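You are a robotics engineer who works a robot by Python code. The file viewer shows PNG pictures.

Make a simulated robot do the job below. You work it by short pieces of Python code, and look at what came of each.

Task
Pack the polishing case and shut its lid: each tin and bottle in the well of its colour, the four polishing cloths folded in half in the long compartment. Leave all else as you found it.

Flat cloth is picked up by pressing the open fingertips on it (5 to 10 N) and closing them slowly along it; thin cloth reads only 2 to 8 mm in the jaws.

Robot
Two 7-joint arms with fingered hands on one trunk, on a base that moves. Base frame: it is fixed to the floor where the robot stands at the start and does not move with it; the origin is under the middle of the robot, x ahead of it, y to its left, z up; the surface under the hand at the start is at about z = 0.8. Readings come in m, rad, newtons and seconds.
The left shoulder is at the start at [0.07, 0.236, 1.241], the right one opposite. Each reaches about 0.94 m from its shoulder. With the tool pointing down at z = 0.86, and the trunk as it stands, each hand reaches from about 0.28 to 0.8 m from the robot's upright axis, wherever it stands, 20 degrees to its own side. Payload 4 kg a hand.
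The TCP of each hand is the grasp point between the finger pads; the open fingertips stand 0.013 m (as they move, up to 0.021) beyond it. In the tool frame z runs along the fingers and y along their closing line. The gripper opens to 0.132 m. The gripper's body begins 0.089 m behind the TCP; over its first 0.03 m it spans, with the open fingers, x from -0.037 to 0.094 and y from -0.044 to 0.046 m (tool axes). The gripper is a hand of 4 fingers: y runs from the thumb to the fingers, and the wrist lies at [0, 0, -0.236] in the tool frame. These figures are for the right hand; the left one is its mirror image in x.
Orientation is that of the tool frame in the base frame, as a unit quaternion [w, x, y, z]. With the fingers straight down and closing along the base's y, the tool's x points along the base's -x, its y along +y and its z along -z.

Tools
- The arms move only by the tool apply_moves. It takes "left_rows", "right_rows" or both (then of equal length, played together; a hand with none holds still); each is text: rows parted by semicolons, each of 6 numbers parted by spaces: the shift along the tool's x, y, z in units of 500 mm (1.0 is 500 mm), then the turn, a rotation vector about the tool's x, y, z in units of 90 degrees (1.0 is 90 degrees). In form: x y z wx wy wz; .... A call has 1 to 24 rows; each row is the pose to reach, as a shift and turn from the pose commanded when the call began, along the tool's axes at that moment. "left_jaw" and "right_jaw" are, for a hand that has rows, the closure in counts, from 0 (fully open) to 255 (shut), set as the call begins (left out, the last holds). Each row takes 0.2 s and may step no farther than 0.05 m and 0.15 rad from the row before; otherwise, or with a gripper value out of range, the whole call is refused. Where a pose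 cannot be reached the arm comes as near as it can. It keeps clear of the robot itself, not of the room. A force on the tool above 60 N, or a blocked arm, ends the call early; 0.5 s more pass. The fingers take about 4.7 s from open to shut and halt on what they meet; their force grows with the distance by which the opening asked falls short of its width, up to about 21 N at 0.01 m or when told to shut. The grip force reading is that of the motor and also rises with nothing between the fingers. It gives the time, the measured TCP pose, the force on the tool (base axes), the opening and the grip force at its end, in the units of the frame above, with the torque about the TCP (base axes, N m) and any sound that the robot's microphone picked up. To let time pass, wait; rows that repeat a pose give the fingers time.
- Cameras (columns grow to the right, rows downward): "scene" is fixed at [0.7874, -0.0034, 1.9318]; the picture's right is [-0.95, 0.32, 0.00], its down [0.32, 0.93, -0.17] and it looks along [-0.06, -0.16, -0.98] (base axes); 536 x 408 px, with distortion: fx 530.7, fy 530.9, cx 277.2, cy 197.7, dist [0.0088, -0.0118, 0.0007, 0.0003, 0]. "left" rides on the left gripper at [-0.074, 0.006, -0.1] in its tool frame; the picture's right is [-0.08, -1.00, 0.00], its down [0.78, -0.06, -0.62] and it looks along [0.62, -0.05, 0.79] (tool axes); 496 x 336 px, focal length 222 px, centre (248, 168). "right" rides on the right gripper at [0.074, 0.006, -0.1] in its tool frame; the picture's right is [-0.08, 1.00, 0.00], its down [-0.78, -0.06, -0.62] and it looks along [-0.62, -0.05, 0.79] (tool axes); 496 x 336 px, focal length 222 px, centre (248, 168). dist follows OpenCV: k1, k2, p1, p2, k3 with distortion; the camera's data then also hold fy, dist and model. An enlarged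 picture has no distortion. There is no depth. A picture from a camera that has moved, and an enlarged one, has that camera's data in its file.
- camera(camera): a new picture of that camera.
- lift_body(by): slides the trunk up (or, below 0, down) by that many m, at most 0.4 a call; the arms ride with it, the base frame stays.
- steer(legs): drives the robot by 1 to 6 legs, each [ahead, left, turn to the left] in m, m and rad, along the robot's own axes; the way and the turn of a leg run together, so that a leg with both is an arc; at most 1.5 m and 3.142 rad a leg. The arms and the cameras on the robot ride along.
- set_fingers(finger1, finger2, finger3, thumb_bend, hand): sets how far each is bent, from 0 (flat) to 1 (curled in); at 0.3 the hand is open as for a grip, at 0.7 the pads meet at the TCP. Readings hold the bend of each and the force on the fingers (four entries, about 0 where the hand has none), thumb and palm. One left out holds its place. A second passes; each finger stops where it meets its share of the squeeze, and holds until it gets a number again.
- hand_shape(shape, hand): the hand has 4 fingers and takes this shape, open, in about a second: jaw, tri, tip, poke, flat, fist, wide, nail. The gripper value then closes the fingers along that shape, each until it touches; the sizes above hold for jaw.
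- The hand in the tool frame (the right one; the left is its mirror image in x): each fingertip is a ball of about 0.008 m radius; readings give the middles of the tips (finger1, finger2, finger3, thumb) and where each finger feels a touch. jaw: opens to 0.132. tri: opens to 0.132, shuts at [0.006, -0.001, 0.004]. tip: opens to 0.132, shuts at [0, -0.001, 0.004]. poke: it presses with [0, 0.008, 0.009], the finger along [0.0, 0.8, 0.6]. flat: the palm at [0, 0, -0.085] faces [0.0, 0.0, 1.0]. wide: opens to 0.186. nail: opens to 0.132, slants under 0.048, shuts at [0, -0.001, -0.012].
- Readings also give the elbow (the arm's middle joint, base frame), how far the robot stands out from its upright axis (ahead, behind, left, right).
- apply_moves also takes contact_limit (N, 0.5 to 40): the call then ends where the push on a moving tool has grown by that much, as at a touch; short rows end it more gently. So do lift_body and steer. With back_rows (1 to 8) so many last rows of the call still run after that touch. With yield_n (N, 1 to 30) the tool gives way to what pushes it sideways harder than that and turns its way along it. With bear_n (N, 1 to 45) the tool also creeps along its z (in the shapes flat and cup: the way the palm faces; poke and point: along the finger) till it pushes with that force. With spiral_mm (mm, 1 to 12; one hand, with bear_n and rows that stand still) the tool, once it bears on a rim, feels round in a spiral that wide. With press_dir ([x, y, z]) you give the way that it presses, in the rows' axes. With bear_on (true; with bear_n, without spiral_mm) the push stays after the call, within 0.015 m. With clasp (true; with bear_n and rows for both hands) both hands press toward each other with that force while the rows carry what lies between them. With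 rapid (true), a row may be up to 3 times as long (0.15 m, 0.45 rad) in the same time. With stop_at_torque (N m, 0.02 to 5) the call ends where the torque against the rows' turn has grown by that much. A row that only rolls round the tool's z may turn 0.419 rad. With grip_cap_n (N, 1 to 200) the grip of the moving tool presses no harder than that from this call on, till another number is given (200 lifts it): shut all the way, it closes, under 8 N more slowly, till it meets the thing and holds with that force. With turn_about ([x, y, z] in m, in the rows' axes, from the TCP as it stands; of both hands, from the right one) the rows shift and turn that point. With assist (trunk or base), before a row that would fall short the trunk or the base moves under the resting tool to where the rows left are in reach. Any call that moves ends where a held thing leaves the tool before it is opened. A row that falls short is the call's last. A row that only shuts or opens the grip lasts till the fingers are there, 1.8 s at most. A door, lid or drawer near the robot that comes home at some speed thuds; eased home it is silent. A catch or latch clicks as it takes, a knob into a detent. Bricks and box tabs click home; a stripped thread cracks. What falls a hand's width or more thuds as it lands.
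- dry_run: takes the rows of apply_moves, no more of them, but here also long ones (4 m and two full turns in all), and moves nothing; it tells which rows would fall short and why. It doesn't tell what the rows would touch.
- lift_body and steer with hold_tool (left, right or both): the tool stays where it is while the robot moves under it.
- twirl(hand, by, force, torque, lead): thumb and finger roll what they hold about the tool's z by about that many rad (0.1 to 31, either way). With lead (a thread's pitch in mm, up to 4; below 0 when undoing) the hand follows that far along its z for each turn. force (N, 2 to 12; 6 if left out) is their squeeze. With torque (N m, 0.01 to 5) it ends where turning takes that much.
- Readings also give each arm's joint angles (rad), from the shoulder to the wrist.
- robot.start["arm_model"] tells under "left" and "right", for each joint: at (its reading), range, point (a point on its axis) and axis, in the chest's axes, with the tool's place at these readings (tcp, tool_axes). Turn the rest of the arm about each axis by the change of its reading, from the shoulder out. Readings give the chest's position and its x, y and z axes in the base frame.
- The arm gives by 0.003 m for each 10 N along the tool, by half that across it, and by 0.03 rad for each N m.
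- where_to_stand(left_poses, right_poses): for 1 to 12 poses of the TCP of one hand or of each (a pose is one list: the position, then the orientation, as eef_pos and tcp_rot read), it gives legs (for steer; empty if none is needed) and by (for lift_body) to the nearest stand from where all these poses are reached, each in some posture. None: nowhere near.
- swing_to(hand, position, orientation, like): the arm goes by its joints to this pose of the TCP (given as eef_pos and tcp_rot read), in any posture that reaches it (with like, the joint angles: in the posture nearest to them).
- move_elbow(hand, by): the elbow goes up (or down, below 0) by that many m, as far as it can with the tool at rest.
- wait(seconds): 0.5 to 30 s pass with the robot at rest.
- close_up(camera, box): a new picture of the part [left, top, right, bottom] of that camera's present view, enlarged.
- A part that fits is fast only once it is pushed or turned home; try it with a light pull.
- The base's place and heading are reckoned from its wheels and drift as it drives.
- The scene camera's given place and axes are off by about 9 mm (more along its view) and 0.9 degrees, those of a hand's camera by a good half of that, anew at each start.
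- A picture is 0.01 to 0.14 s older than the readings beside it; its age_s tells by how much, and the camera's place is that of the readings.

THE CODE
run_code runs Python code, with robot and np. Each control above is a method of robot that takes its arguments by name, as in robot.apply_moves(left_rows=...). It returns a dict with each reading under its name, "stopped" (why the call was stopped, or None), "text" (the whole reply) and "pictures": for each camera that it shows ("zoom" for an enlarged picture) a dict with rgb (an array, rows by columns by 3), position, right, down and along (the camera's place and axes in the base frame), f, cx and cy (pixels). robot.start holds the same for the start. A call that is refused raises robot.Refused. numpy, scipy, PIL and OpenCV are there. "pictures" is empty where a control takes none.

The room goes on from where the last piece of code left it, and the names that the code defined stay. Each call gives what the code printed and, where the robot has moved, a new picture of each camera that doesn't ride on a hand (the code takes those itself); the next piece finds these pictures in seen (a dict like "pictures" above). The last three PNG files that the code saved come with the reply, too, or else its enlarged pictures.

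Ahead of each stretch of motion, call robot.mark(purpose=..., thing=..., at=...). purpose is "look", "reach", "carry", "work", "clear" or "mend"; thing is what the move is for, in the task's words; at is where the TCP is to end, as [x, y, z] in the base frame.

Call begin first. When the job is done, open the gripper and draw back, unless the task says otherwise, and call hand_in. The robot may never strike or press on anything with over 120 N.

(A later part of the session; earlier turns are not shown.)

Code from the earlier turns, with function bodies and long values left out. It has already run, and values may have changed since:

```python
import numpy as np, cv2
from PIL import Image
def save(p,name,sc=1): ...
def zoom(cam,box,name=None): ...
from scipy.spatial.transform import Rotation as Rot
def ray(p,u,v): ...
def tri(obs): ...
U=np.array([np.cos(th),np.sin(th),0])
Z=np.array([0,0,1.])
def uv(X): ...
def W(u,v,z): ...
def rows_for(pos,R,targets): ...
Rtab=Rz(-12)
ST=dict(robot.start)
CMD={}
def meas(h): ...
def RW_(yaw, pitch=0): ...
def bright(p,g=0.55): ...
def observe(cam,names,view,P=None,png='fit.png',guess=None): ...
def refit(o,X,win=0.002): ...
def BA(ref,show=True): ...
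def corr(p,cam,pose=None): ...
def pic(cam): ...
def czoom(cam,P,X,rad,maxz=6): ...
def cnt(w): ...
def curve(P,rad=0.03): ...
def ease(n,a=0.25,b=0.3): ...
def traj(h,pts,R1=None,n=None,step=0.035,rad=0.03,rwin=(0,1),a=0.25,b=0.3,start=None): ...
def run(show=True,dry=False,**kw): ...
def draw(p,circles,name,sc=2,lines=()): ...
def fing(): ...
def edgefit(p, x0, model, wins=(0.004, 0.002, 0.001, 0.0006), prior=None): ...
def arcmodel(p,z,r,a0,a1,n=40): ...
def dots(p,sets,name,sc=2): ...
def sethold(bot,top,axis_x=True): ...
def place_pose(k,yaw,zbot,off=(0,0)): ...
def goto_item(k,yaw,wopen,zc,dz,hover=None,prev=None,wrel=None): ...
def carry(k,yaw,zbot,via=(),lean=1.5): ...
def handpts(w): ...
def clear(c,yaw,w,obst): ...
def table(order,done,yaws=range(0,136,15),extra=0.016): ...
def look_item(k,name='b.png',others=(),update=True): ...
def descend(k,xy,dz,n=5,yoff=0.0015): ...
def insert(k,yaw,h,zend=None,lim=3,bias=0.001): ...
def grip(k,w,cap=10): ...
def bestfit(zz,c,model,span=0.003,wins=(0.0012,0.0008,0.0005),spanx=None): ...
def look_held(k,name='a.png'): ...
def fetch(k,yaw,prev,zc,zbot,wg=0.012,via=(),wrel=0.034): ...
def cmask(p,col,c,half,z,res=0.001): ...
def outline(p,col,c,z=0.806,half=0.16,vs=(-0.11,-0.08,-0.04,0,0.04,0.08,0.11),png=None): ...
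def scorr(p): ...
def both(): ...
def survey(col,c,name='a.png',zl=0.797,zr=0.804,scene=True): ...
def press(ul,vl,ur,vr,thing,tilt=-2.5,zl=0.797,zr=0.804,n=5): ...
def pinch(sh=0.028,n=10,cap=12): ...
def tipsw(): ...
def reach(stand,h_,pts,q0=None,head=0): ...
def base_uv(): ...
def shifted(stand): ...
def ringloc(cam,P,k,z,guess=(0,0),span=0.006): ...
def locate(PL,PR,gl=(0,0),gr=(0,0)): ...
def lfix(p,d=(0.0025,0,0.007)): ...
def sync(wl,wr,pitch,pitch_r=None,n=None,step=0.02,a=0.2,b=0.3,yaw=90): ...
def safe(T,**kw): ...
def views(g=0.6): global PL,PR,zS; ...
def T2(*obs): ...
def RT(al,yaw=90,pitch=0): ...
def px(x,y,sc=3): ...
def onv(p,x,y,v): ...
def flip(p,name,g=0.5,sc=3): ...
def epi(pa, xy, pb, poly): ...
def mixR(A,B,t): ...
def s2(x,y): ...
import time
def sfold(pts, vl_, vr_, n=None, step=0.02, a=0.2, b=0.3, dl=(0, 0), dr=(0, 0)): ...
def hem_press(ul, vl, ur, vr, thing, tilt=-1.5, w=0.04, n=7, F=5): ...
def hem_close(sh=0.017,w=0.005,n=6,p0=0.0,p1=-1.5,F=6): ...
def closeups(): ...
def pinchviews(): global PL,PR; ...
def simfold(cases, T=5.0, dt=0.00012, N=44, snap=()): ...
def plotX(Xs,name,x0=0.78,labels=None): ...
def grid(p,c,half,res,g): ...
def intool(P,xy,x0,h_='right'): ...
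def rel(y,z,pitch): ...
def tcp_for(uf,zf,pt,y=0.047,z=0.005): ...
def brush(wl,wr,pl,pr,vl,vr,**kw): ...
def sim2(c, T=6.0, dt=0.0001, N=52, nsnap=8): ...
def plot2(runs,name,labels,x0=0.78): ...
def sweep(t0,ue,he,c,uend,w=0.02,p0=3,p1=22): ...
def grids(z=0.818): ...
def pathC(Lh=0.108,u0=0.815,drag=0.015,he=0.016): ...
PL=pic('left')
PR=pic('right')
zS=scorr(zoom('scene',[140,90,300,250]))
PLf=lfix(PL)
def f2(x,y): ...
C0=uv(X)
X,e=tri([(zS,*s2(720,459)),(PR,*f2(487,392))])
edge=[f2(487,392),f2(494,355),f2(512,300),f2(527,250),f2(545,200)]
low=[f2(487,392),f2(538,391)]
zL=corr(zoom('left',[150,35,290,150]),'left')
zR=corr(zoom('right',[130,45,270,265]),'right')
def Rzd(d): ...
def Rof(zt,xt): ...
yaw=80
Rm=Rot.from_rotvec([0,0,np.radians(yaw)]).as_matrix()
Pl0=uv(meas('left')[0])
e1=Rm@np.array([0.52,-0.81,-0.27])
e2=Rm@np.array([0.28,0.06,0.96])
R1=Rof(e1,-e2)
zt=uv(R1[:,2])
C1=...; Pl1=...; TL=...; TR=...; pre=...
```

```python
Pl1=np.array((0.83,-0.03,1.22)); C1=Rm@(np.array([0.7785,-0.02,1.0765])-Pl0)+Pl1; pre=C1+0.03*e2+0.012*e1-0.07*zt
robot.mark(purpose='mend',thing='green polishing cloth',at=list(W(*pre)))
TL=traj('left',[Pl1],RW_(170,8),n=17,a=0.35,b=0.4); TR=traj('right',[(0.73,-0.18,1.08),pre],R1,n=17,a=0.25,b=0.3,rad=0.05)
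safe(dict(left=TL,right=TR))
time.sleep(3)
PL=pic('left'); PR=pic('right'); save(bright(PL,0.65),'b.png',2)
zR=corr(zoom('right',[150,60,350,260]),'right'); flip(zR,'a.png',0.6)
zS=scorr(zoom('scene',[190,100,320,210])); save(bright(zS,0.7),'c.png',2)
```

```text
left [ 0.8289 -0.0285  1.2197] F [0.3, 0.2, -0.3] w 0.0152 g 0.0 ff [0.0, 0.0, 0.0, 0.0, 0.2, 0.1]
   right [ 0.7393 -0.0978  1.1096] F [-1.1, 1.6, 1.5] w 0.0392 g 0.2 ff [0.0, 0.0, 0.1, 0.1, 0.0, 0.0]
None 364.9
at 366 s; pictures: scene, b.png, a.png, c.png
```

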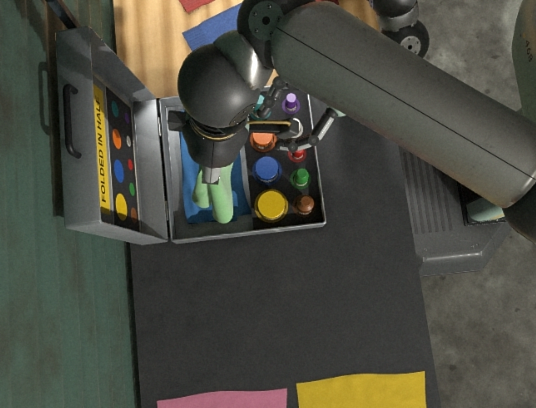

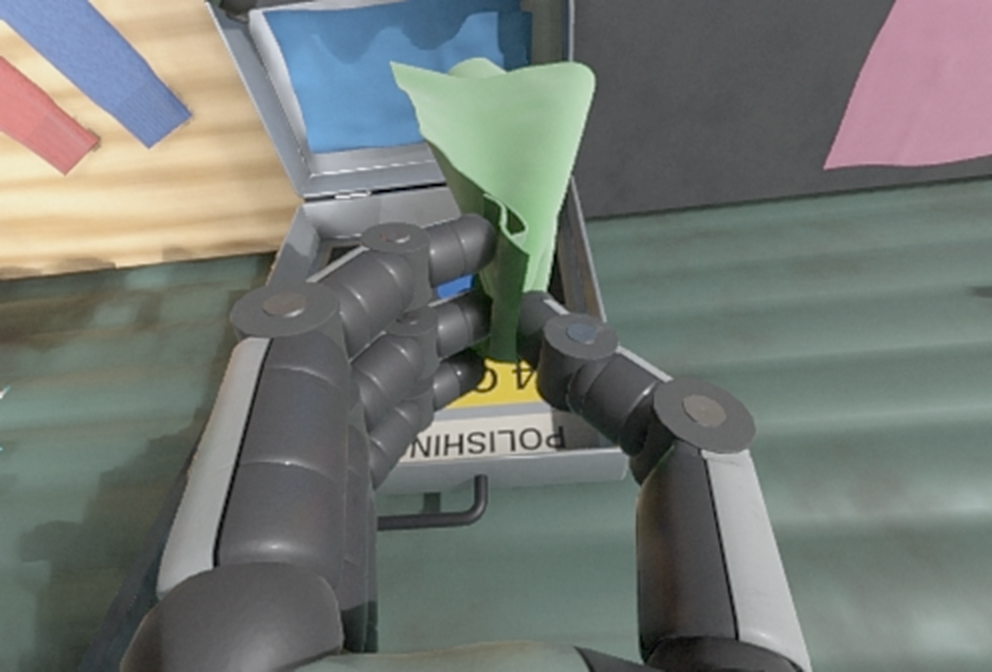

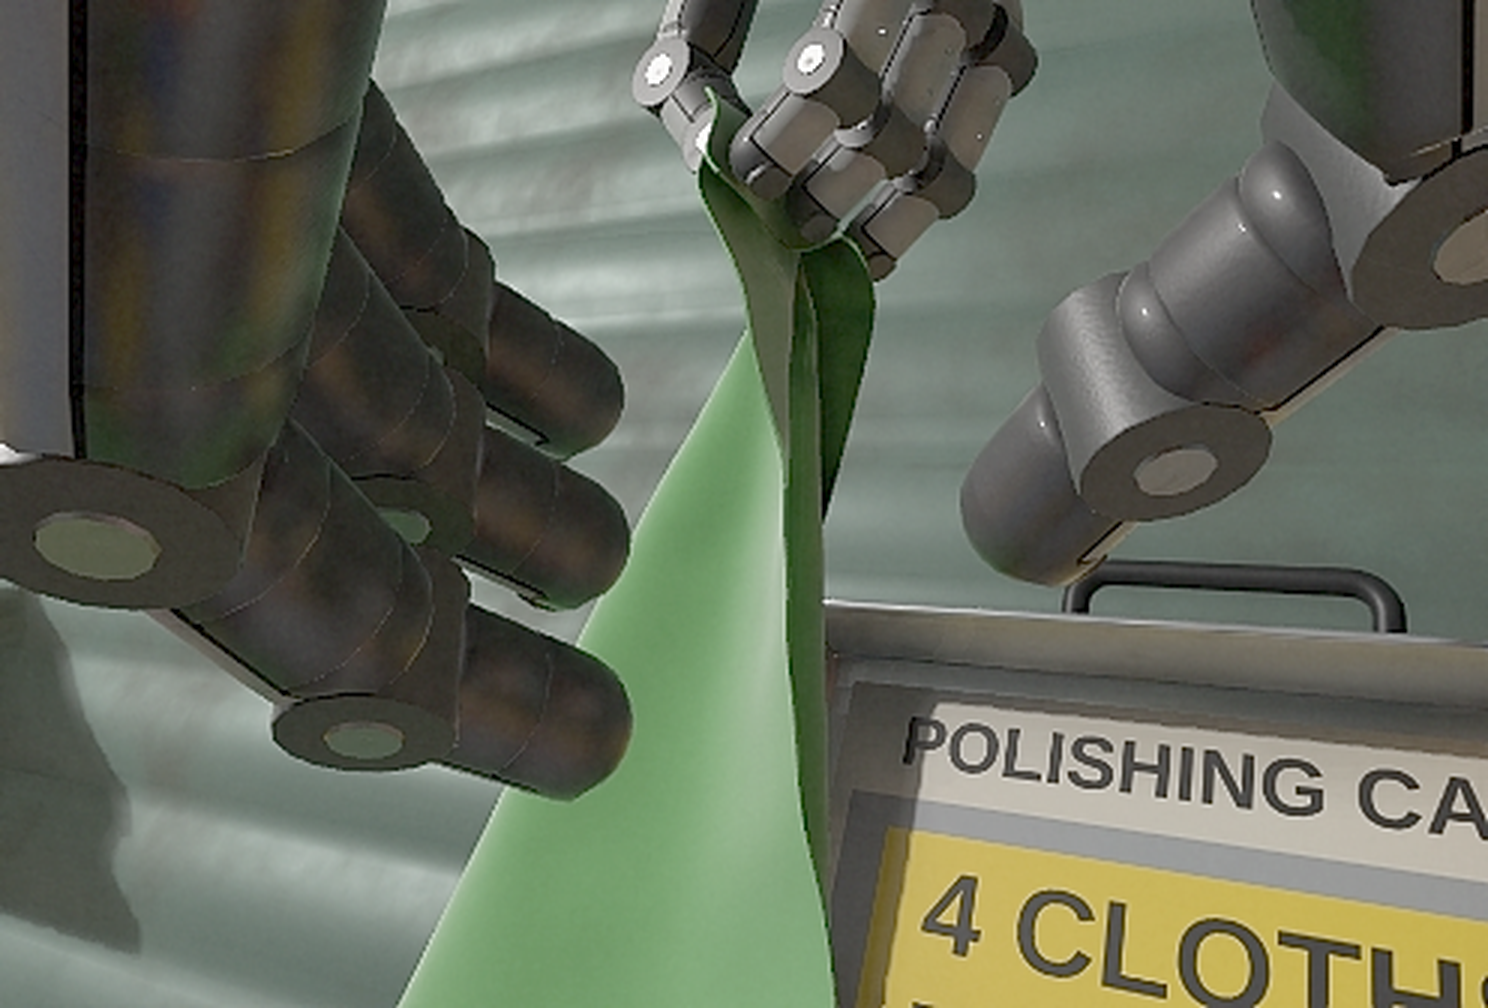

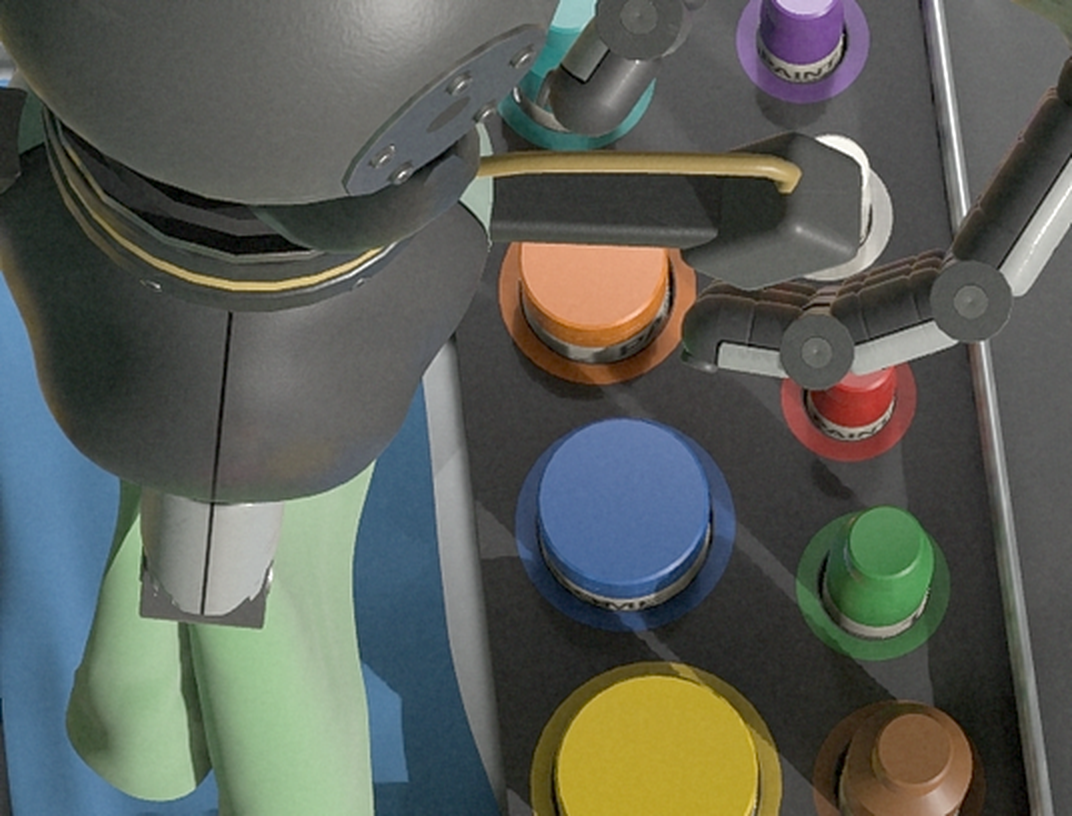

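```python
PL=pic('left'); PR=pic('right'); flip(PR,'a.png',0.6,3)
zL=corr(zoom('left',[180,15,320,135]),'left'); save(bright(zL,0.8),'b.png',2); zLf=lfix(zL)
```

```text
at 366 s; pictures: a.png, b.png
```

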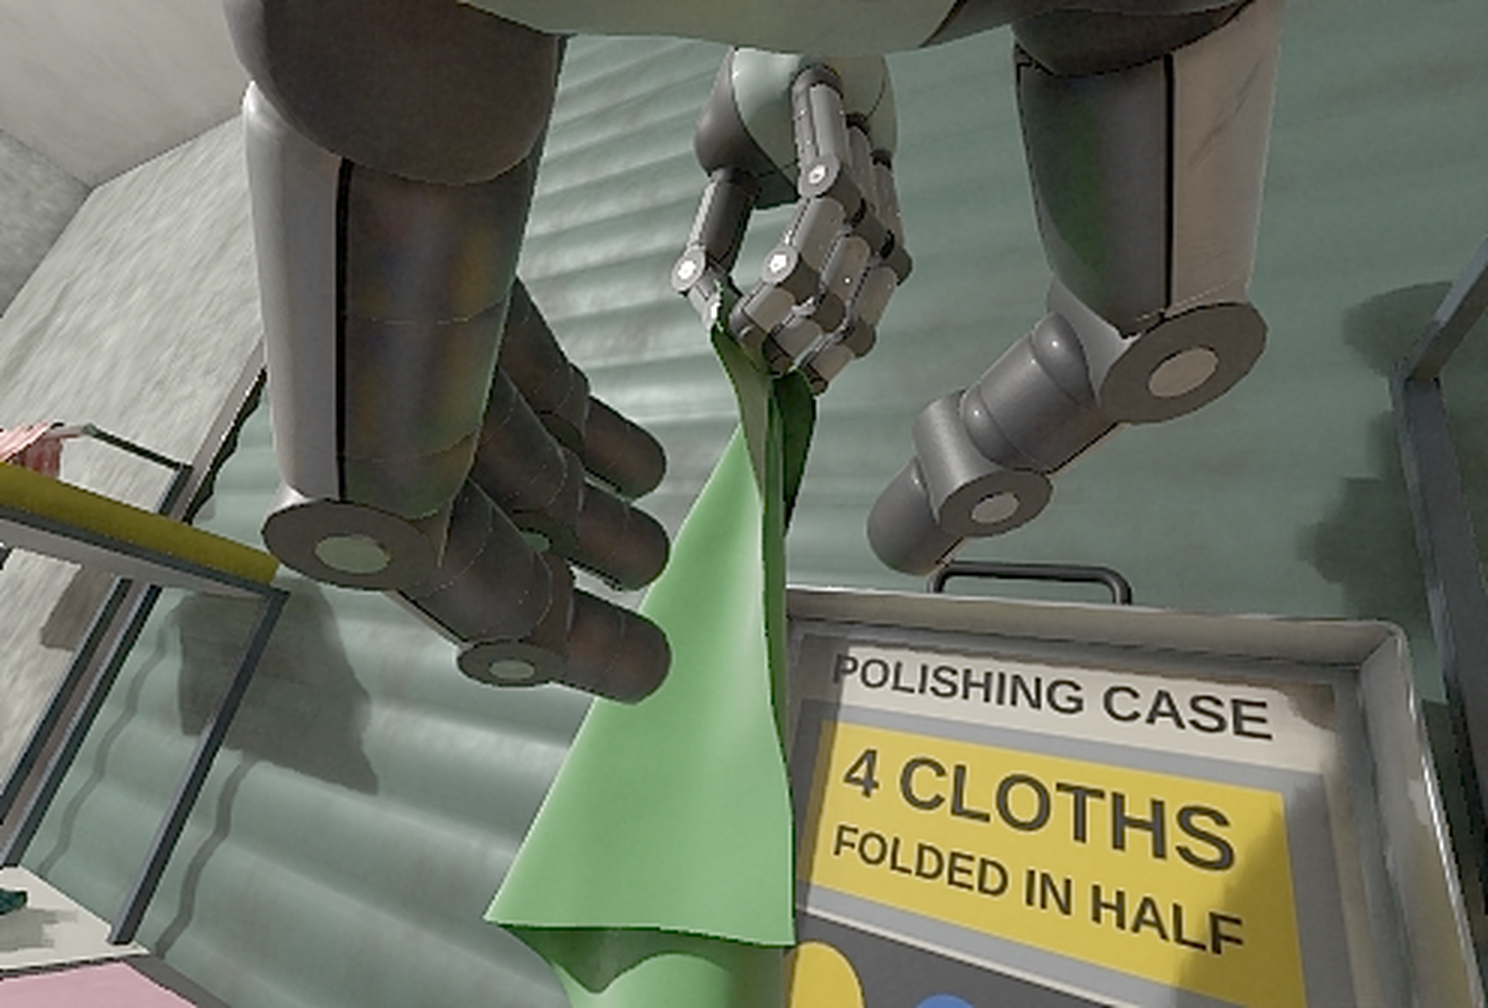

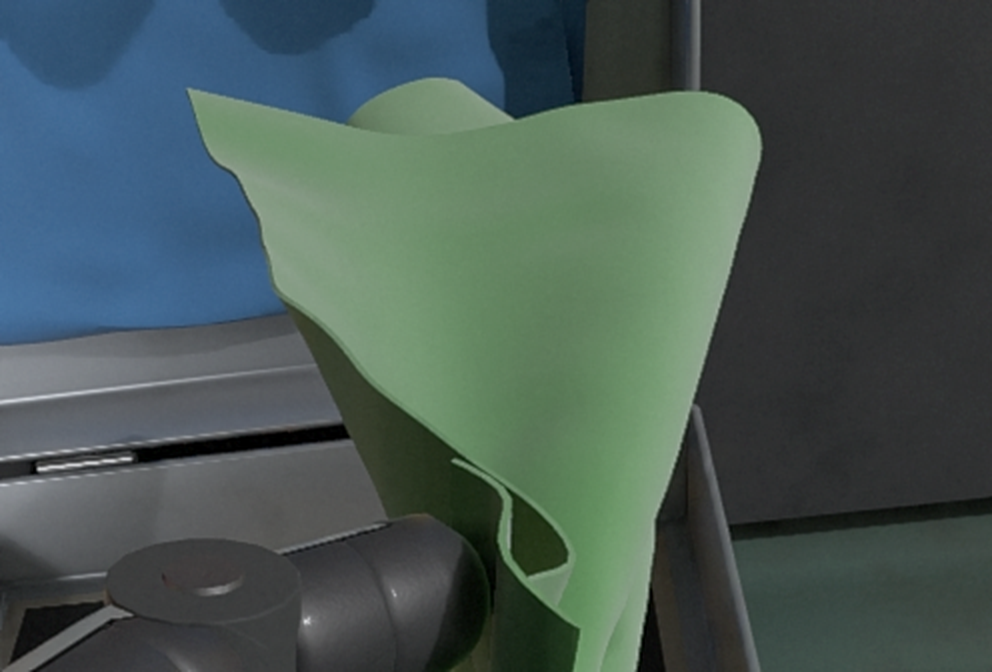

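```python
X,e=tri([(zLf,*s2(187,88)),(PR,*px(793,945))]); C0=uv(X); print('corner',C0,e)
edge=[px(793,945),px(791,810),px(775,720),px(765,630),px(762,500),px(745,420)]
for xy in((205,145),(235,177),(262,235),(277,290)): print('edge',epi(zLf,s2(*xy),PR,edge))
low=[px(793,945),px(740,940),px(680,928),px(600,924),px(485,917)]
for xy in((240,100),(300,113),(380,131),(460,133),(560,112),(700,92)): print('low edge',epi(zLf,s2(*xy),PR,low))
print(uv(meas('right')[0]),uv(meas('right')[1][:,2]))
```

```text
corner [ 0.8085 -0.0882  1.0273] [0.0015, 0.0015]
edge (array([ 0.8186, -0.0859,  1.0273]), np.float64(0.0))
edge (array([ 0.8266, -0.0825,  1.0239]), np.float64(0.0008))
edge (array([ 0.8381, -0.0785,  1.0255]), np.float64(0.0))
edge (array([ 0.8383, -0.0718,  1.0573]), np.float64(0.0))
low edge (array([ 0.8117, -0.0769,  1.025 ]), np.float64(0.0))
low edge (array([ 0.8159, -0.0654,  1.0228]), np.float64(0.0))
low edge (array([ 0.8219, -0.0495,  1.0199]), np.float64(0.0))
low edge (array([ 0.8252, -0.0325,  1.0158]), np.float64(0.0001))
low edge (array([ 0.8248, -0.0105,  1.0111]), np.float64(0.0001))
low edge (array([0.8259, 0.0212, 1.0042]), np.float64(0.0001))
[ 0.7393 -0.0978  1.1096] [ 0.886   0.3776 -0.2691]
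at 366 s; pictures: none, as the robot has not moved
```

```python
PR_old=PR; edge_old=edge
e1=np.array([0.38,0.9,-0.22]); e2=np.array([-0.02,0.28,0.96]); R1=Rof(e1,-e2); zt=uv(R1[:,2]); pre=C0+0.03*e2+0.012*e1-0.06*zt; print(pre)
robot.mark(purpose='mend',thing='green polishing cloth',at=list(W(*pre)))
safe(dict(right=traj('right',[pre],R1,n=8)))
PR=pic('right'); zR=corr(zoom('right',[150,50,350,250]),'right'); flip(zR,'a.png',0.6)
zL=corr(zoom('left',[150,10,320,135]),'left'); save(bright(zL,0.8),'b.png',2); zLf=lfix(zL)
```

```text
[ 0.7897 -0.123   1.0667]
   left [ 0.829  -0.029   1.2199] F [0.3, 0.2, -0.2] w 0.0152 g 0.0 ff [0.0, 0.0, 0.0, 0.0, 0.0, 0.0]
   right [ 0.7883 -0.1231  1.0671] F [-1.6, 2.3, 1.3] w 0.0392 g 0.1 ff [0.1, 0.1, 0.0, 0.0, 0.1, 0.0]
None 368.4
at 368 s; pictures: scene, a.png, b.png
```

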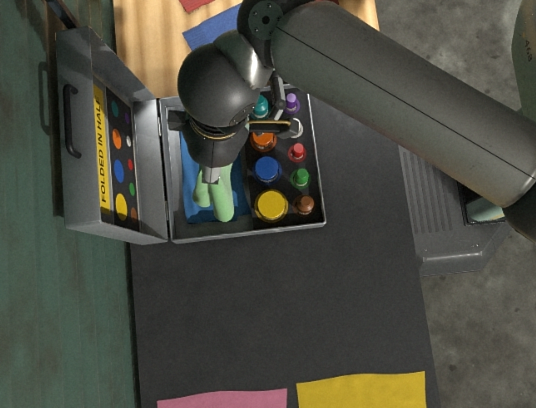

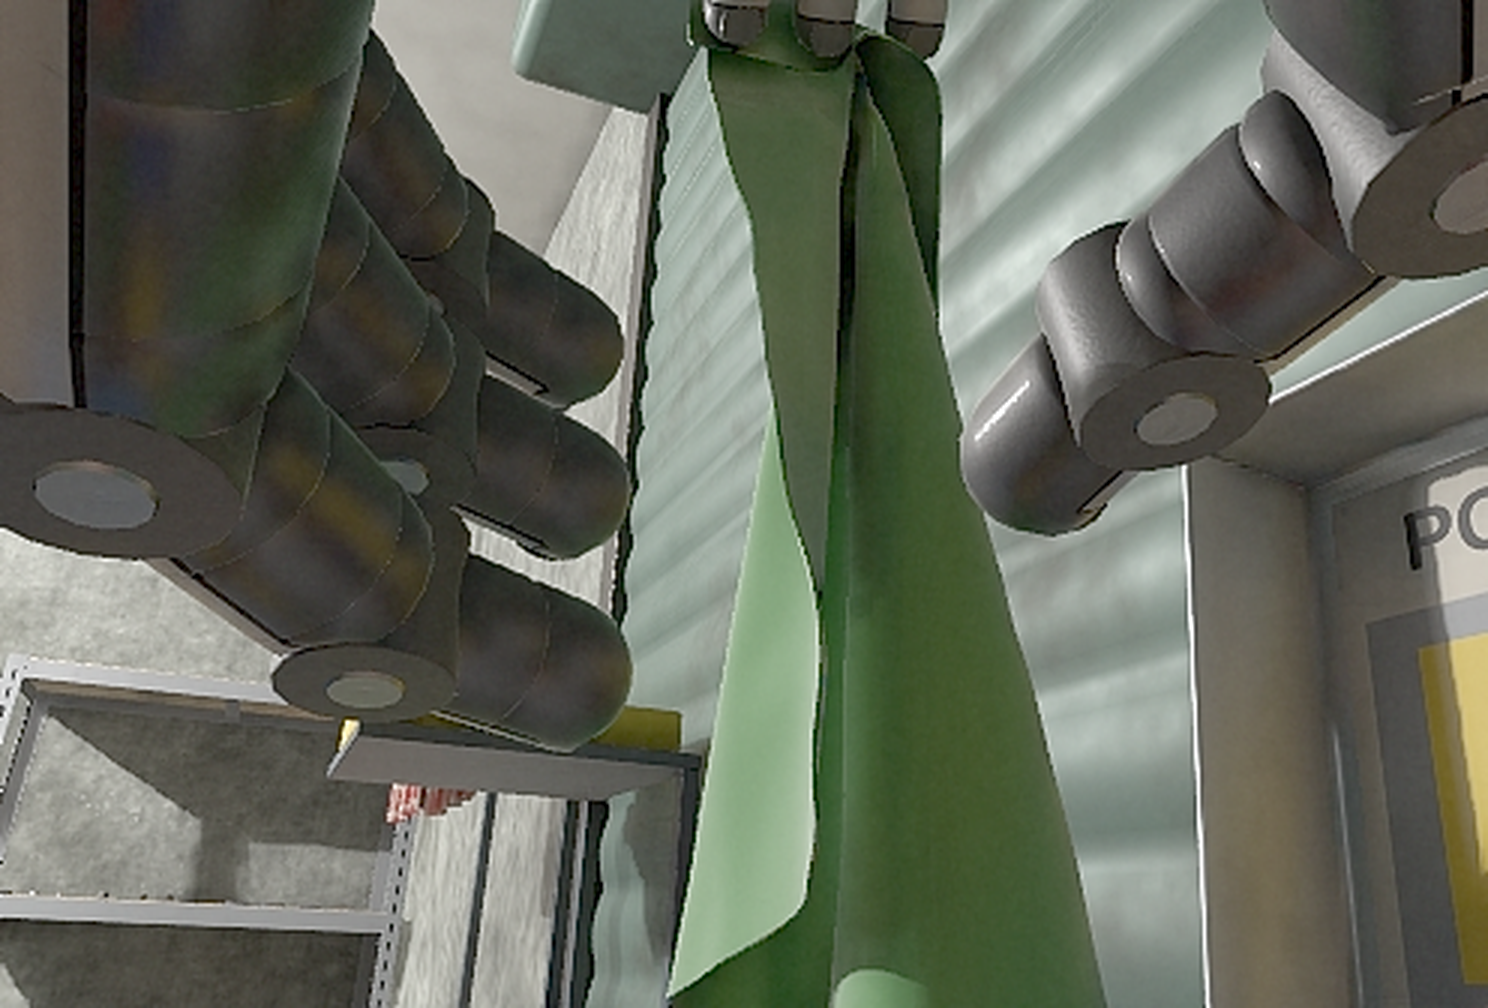

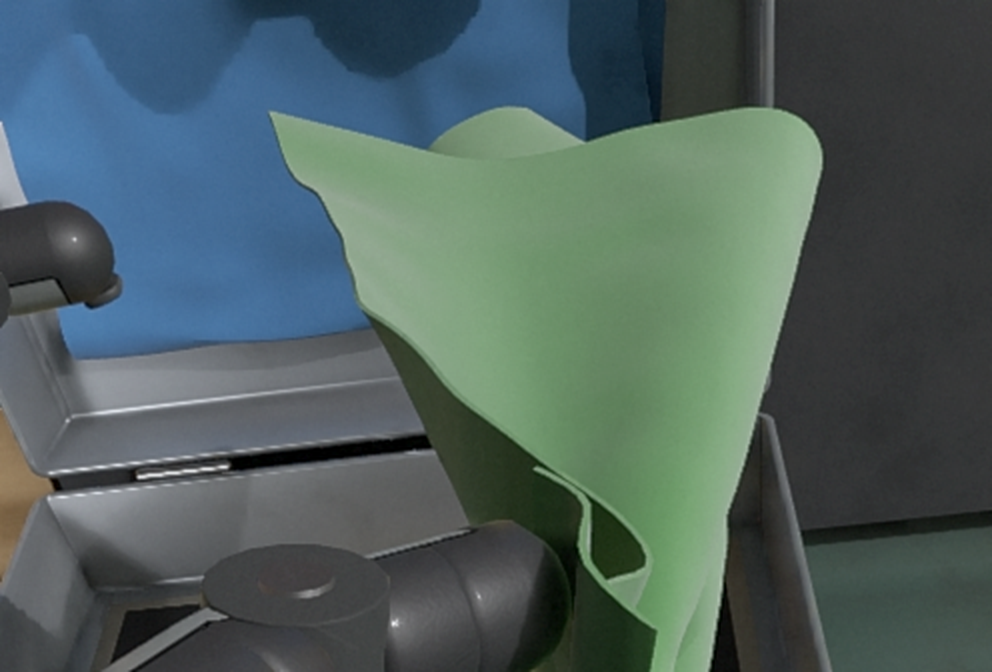

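```python
import inspect
PL=pic('left'); PR=pic('right')
flip(PR,'a.png',0.6,2)
save(bright(PL,0.6),'b.png',2)
zS=scorr(zoom('scene',[100,60,320,280])); save(bright(zS,0.6),'c.png',2)
both(); tipsw()
```

```text
left [ 0.829  -0.029   1.2199] F [0.3, 0.2, -0.2] w 0.0152 g 0.0 ff [0.0, 0.0, 0.0, 0.0, 0.0, 0.0]
   right [ 0.7883 -0.1231  1.0671] F [-1.6, 2.3, 1.3] w 0.0392 g 0.1 ff [0.1, 0.1, 0.0, 0.0, 0.1, 0.0]
left finger2 [ 0.8275 -0.0377  1.2153] thumb [ 0.8308 -0.0212  1.2182]
right finger2 [ 0.7647 -0.1086  1.0629] thumb [ 0.8165 -0.1299  1.0697]
at 368 s; pictures: a.png, b.png, c.png
```

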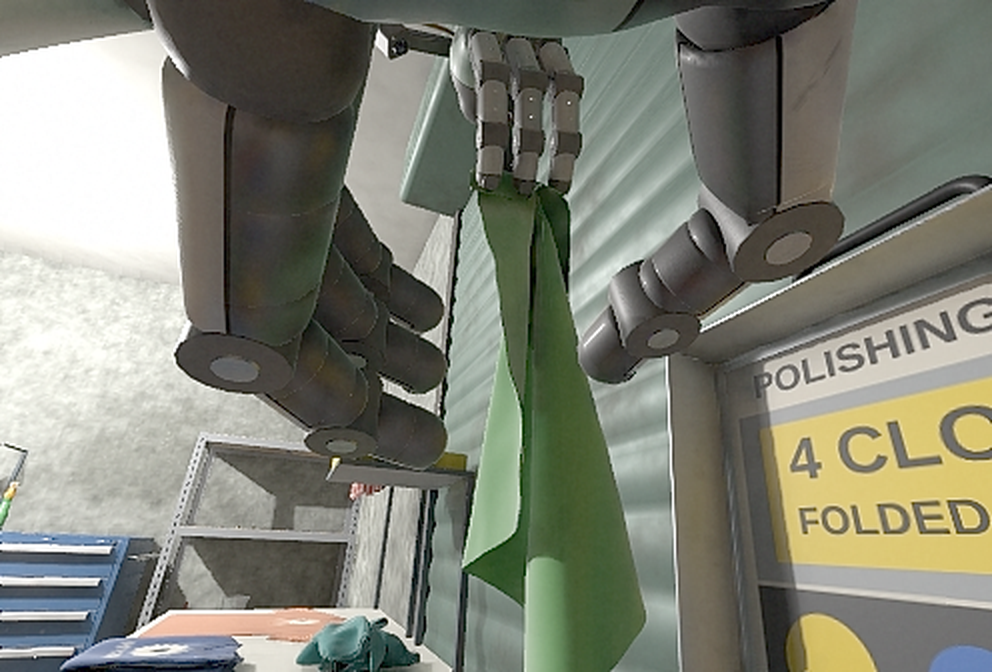

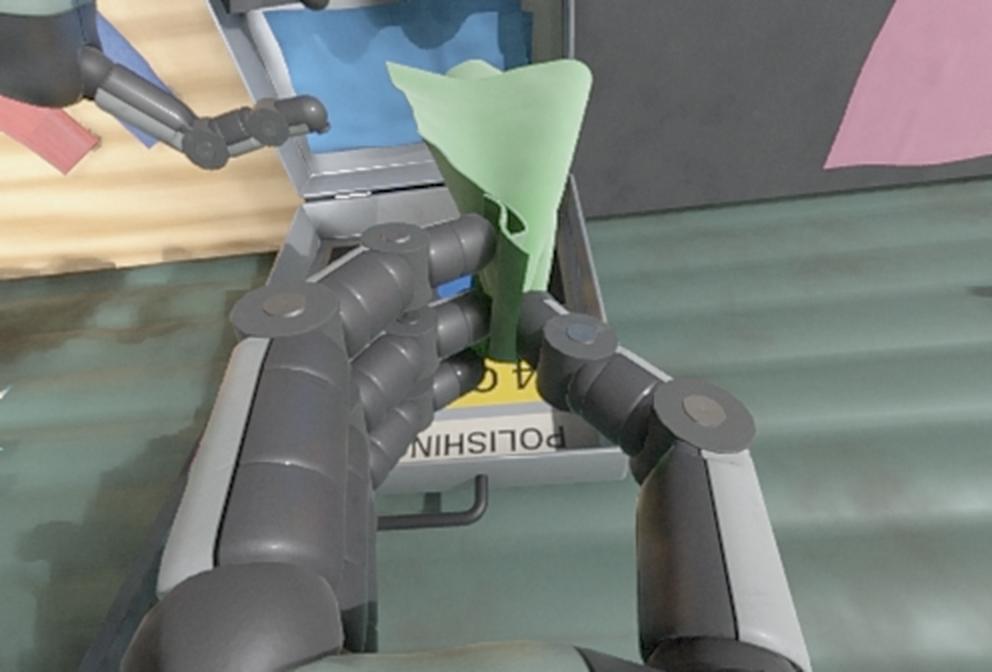

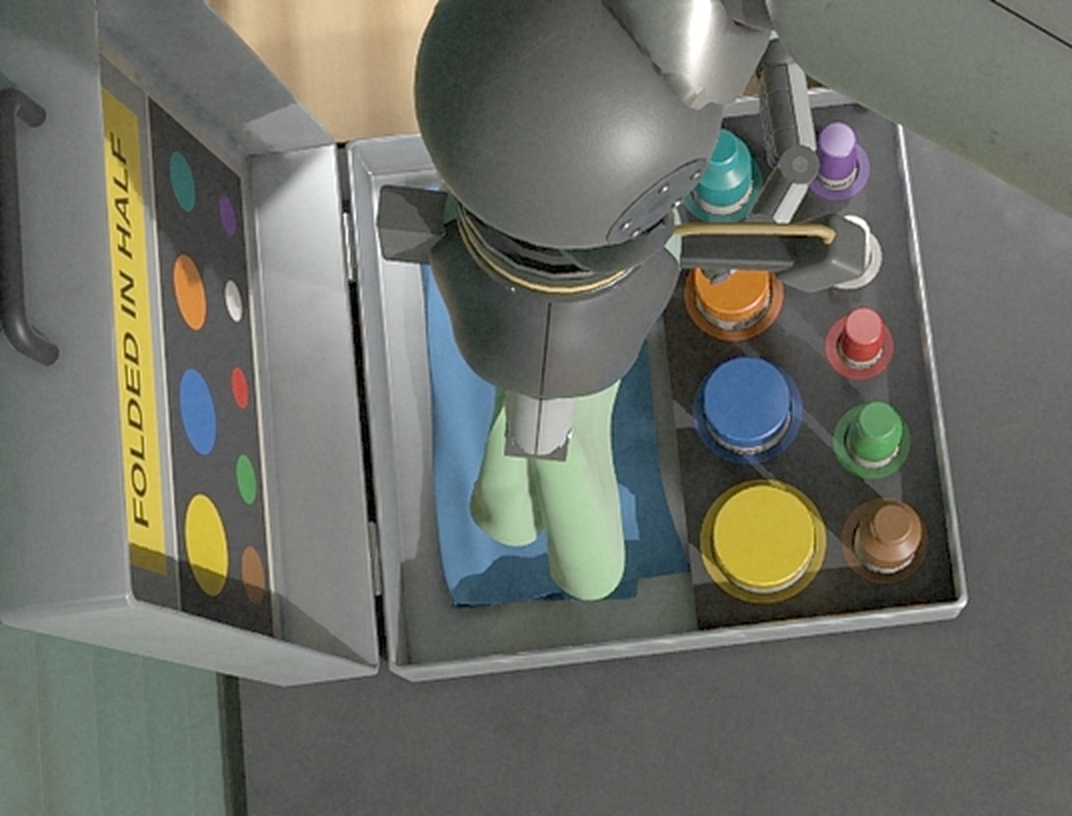

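```python
flip(zR,'a.png',0.6,3)
zR2=corr(zoom('right',[195,0,310,130]),'right'); print(zR2['rgb'].shape)
Image.fromarray(bright(zR2,0.7)['rgb']).rotate(180).resize((zR2['rgb'].shape[1]*3,zR2['rgb'].shape[0]*3),Image.LANCZOS).save('b.png')
save(bright(zLf,0.7),'c.png',2)
print(zR['rgb'].shape,zLf['rgb'].shape, uv(zR['position']),uv(PR['position']), uv(zLf['position']),uv(PL['position']))
```

```text
(336, 496, 3)
(336, 496, 3) (336, 496, 3) [ 0.738  -0.2333  1.0158] [ 0.738  -0.2333  1.0158] [ 0.7412 -0.0236  1.3188] [ 0.7387 -0.0236  1.3118]
at 368 s; pictures: a.png, b.png, c.png
```

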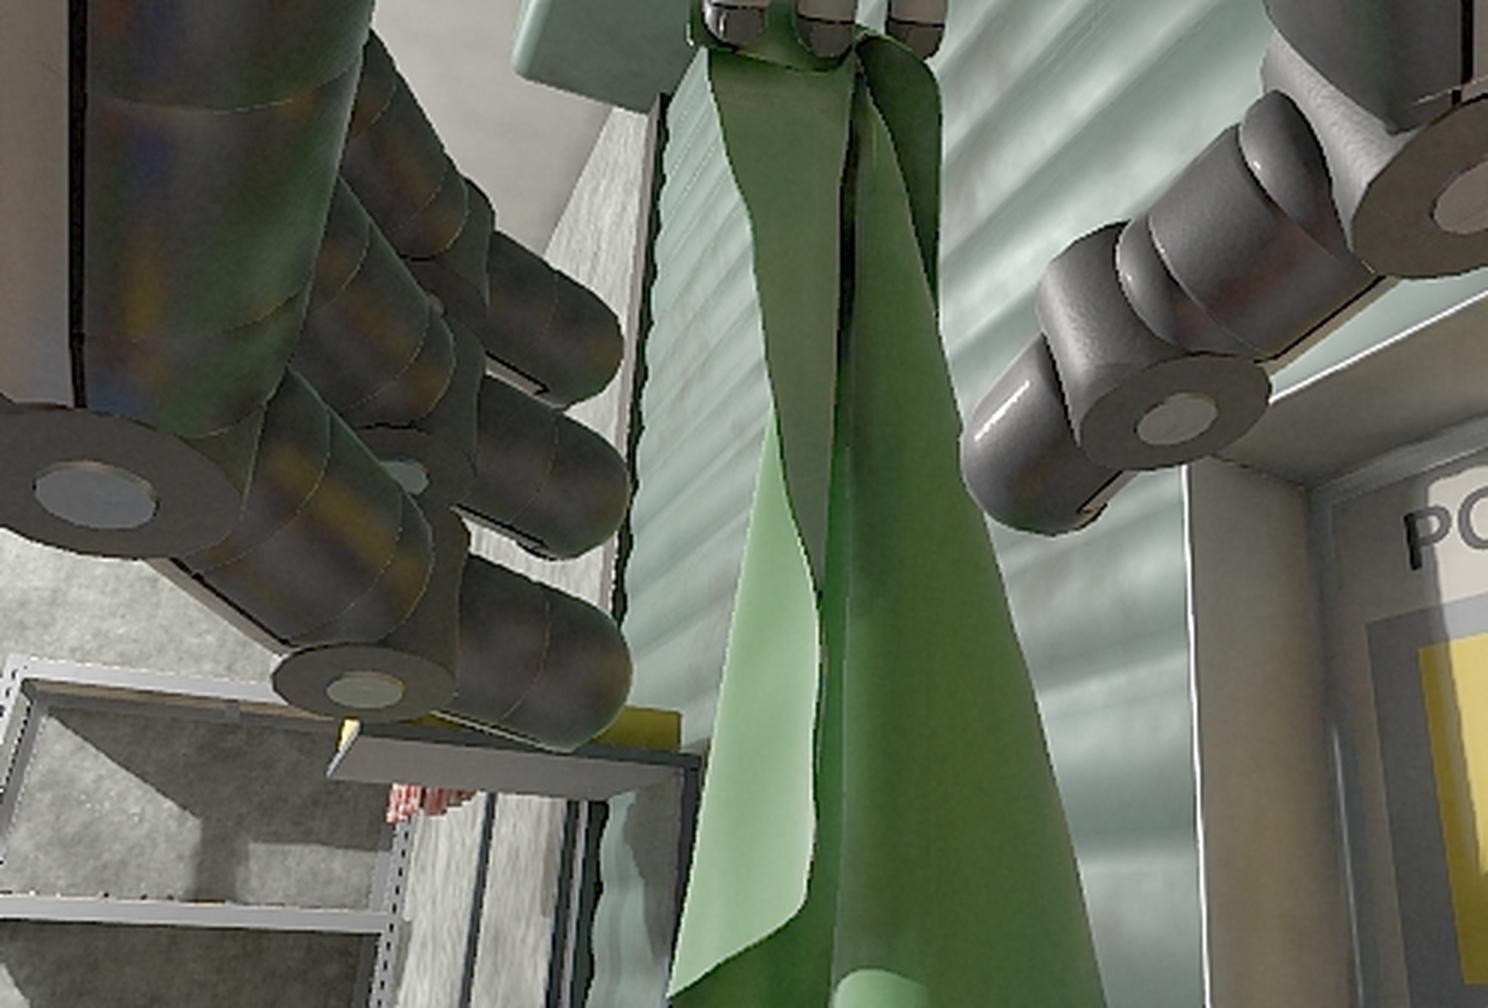

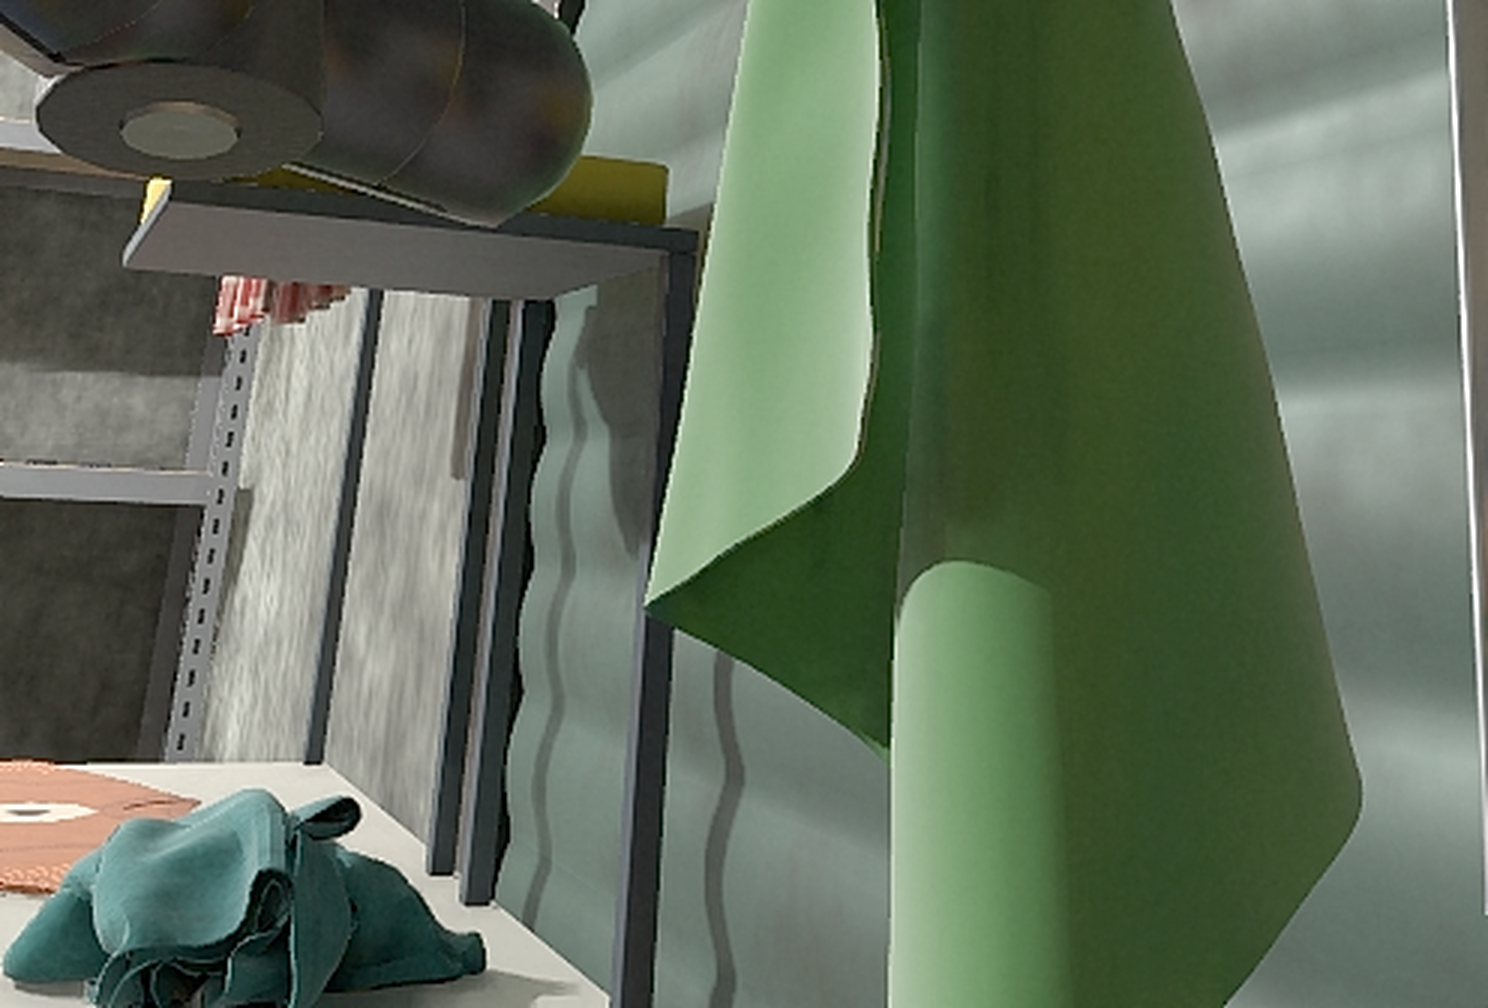

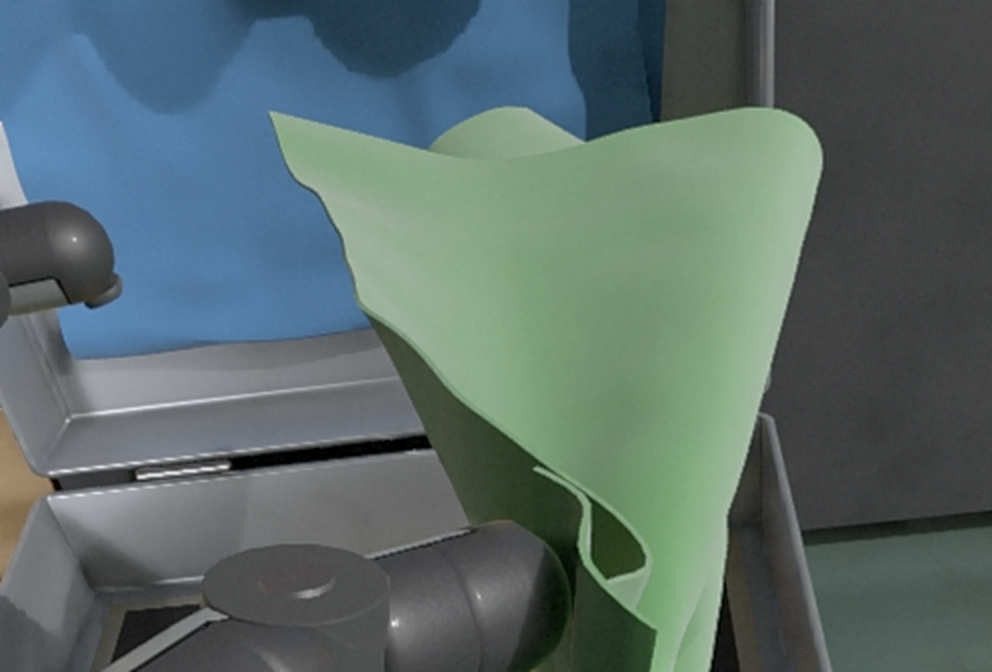

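```python
X,e=tri([(zR,*px(805,905)),(zLf,*s2(270,111))]); print('corner',uv(X),e); C0=uv(X)
Ledge=[s2(*p) for p in [(270,111),(290,172),(318,195),(342,240),(358,303),(420,350),(455,393),(540,460)]]
for q in [(812,800),(817,700),(820,610),(790,500),(770,390)]:
    print(q,epi(zR,px(*q),zLf,Ledge))
Lhem=[s2(*p) for p in [(270,111),(350,132),(430,152),(490,158),(560,150),(640,130),(720,112),(780,108),(815,130)]]
for q in [(840,478),(790,510),(720,550),(650,600)]:
    print('hem',q,epi(zR2,px(*q),zLf,Lhem))
R1=CMD['right'][1]; print(Rtab.T@R1)
p,R=meas('right')
for t in ST['right_fingertips']: print(uv(p+R@np.array(t)))
```

```text
corner [ 0.8074 -0.09    1.0199] [0.002, 0.002]
(812, 800) (array([ 0.8069, -0.0881,  1.0325]), np.float64(0.0))
(817, 700) (array([ 0.8091, -0.0844,  1.0467]), np.float64(0.0))
(820, 610) (array([ 0.8118, -0.0791,  1.0616]), np.float64(0.0))
(790, 500) (array([ 0.8092, -0.0722,  1.0816]), np.float64(0.0))
(770, 390) (array([ 0.8073, -0.0661,  1.1043]), np.float64(0.0))
hem (840, 478) (array([ 0.8233, -0.0474,  1.0188]), np.float64(0.0))
hem (790, 510) (array([ 0.8249, -0.0302,  1.0154]), np.float64(0.0))
hem (720, 550) (array([ 0.8241, -0.0103,  1.0104]), np.float64(0.0))
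hem (650, 600) (array([0.8247, 0.0164, 1.0034]), np.float64(0.0))
[[ 0.0326 -0.9246  0.3795]
 [-0.2503  0.36    0.8987]
 [-0.9676 -0.1243 -0.2197]]
[ 0.765  -0.1139  1.0407]
[ 0.7647 -0.1086  1.0629]
[ 0.7639 -0.1025  1.0844]
[ 0.8165 -0.1299  1.0697]
at 368 s; pictures: none, as the robot has not moved
```

```python
flip(PR_old,'a.png',0.6,3); print(uv(PR_old['position']))
for q in [(470,520),(420,420),(360,310)]:
    o,d=ray(zLf,*s2(*q)); print(q,[uv(o+d*((u_-o@U)/(d@U))).round(3) for u_ in (0.83,0.84,0.85,0.86)])
for q in [(850,400),(845,600),(838,800),(835,950)]:
    print(q,[onv(zR,*px(*q),v_).round(3) for v_ in(-0.08,-0.06,-0.04,-0.02)])
z2=corr(zoom('left',[190,20,300,130]),'left'); save(bright(z2,0.6),'b.png',2)
```

```text
[ 0.6288 -0.1543  1.0652]
(470, 520) [array([ 0.83 , -0.044,  1.164]), array([ 0.84 , -0.047,  1.147]), array([ 0.85 , -0.049,  1.129]), array([ 0.86 , -0.051,  1.112])]
(420, 420) [array([ 0.83 , -0.054,  1.131]), array([ 0.84 , -0.057,  1.11 ]), array([ 0.85 , -0.061,  1.089]), array([ 0.86 , -0.064,  1.067])]
(360, 310) [array([ 0.83 , -0.069,  1.082]), array([ 0.84 , -0.074,  1.055]), array([ 0.85 , -0.079,  1.028]), array([ 0.86 , -0.085,  1.002])]
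(850, 400) [array([ 0.816, -0.08 ,  1.098]), array([ 0.826, -0.06 ,  1.109]), array([ 0.837, -0.04 ,  1.12 ]), array([ 0.847, -0.02 ,  1.131])]
(845, 600) [array([ 0.816, -0.08 ,  1.064]), array([ 0.826, -0.06 ,  1.07 ]), array([ 0.836, -0.04 ,  1.076]), array([ 0.846, -0.02 ,  1.082])]
(838, 800) [array([ 0.815, -0.08 ,  1.034]), array([ 0.825, -0.06 ,  1.036]), array([ 0.835, -0.04 ,  1.038]), array([ 0.845, -0.02 ,  1.041])]
(835, 950) [array([ 0.815, -0.08 ,  1.014]), array([ 0.825, -0.06 ,  1.014]), array([ 0.835, -0.04 ,  1.014]), array([ 0.845, -0.02 ,  1.014])]
at 368 s; pictures: a.png, b.png
```

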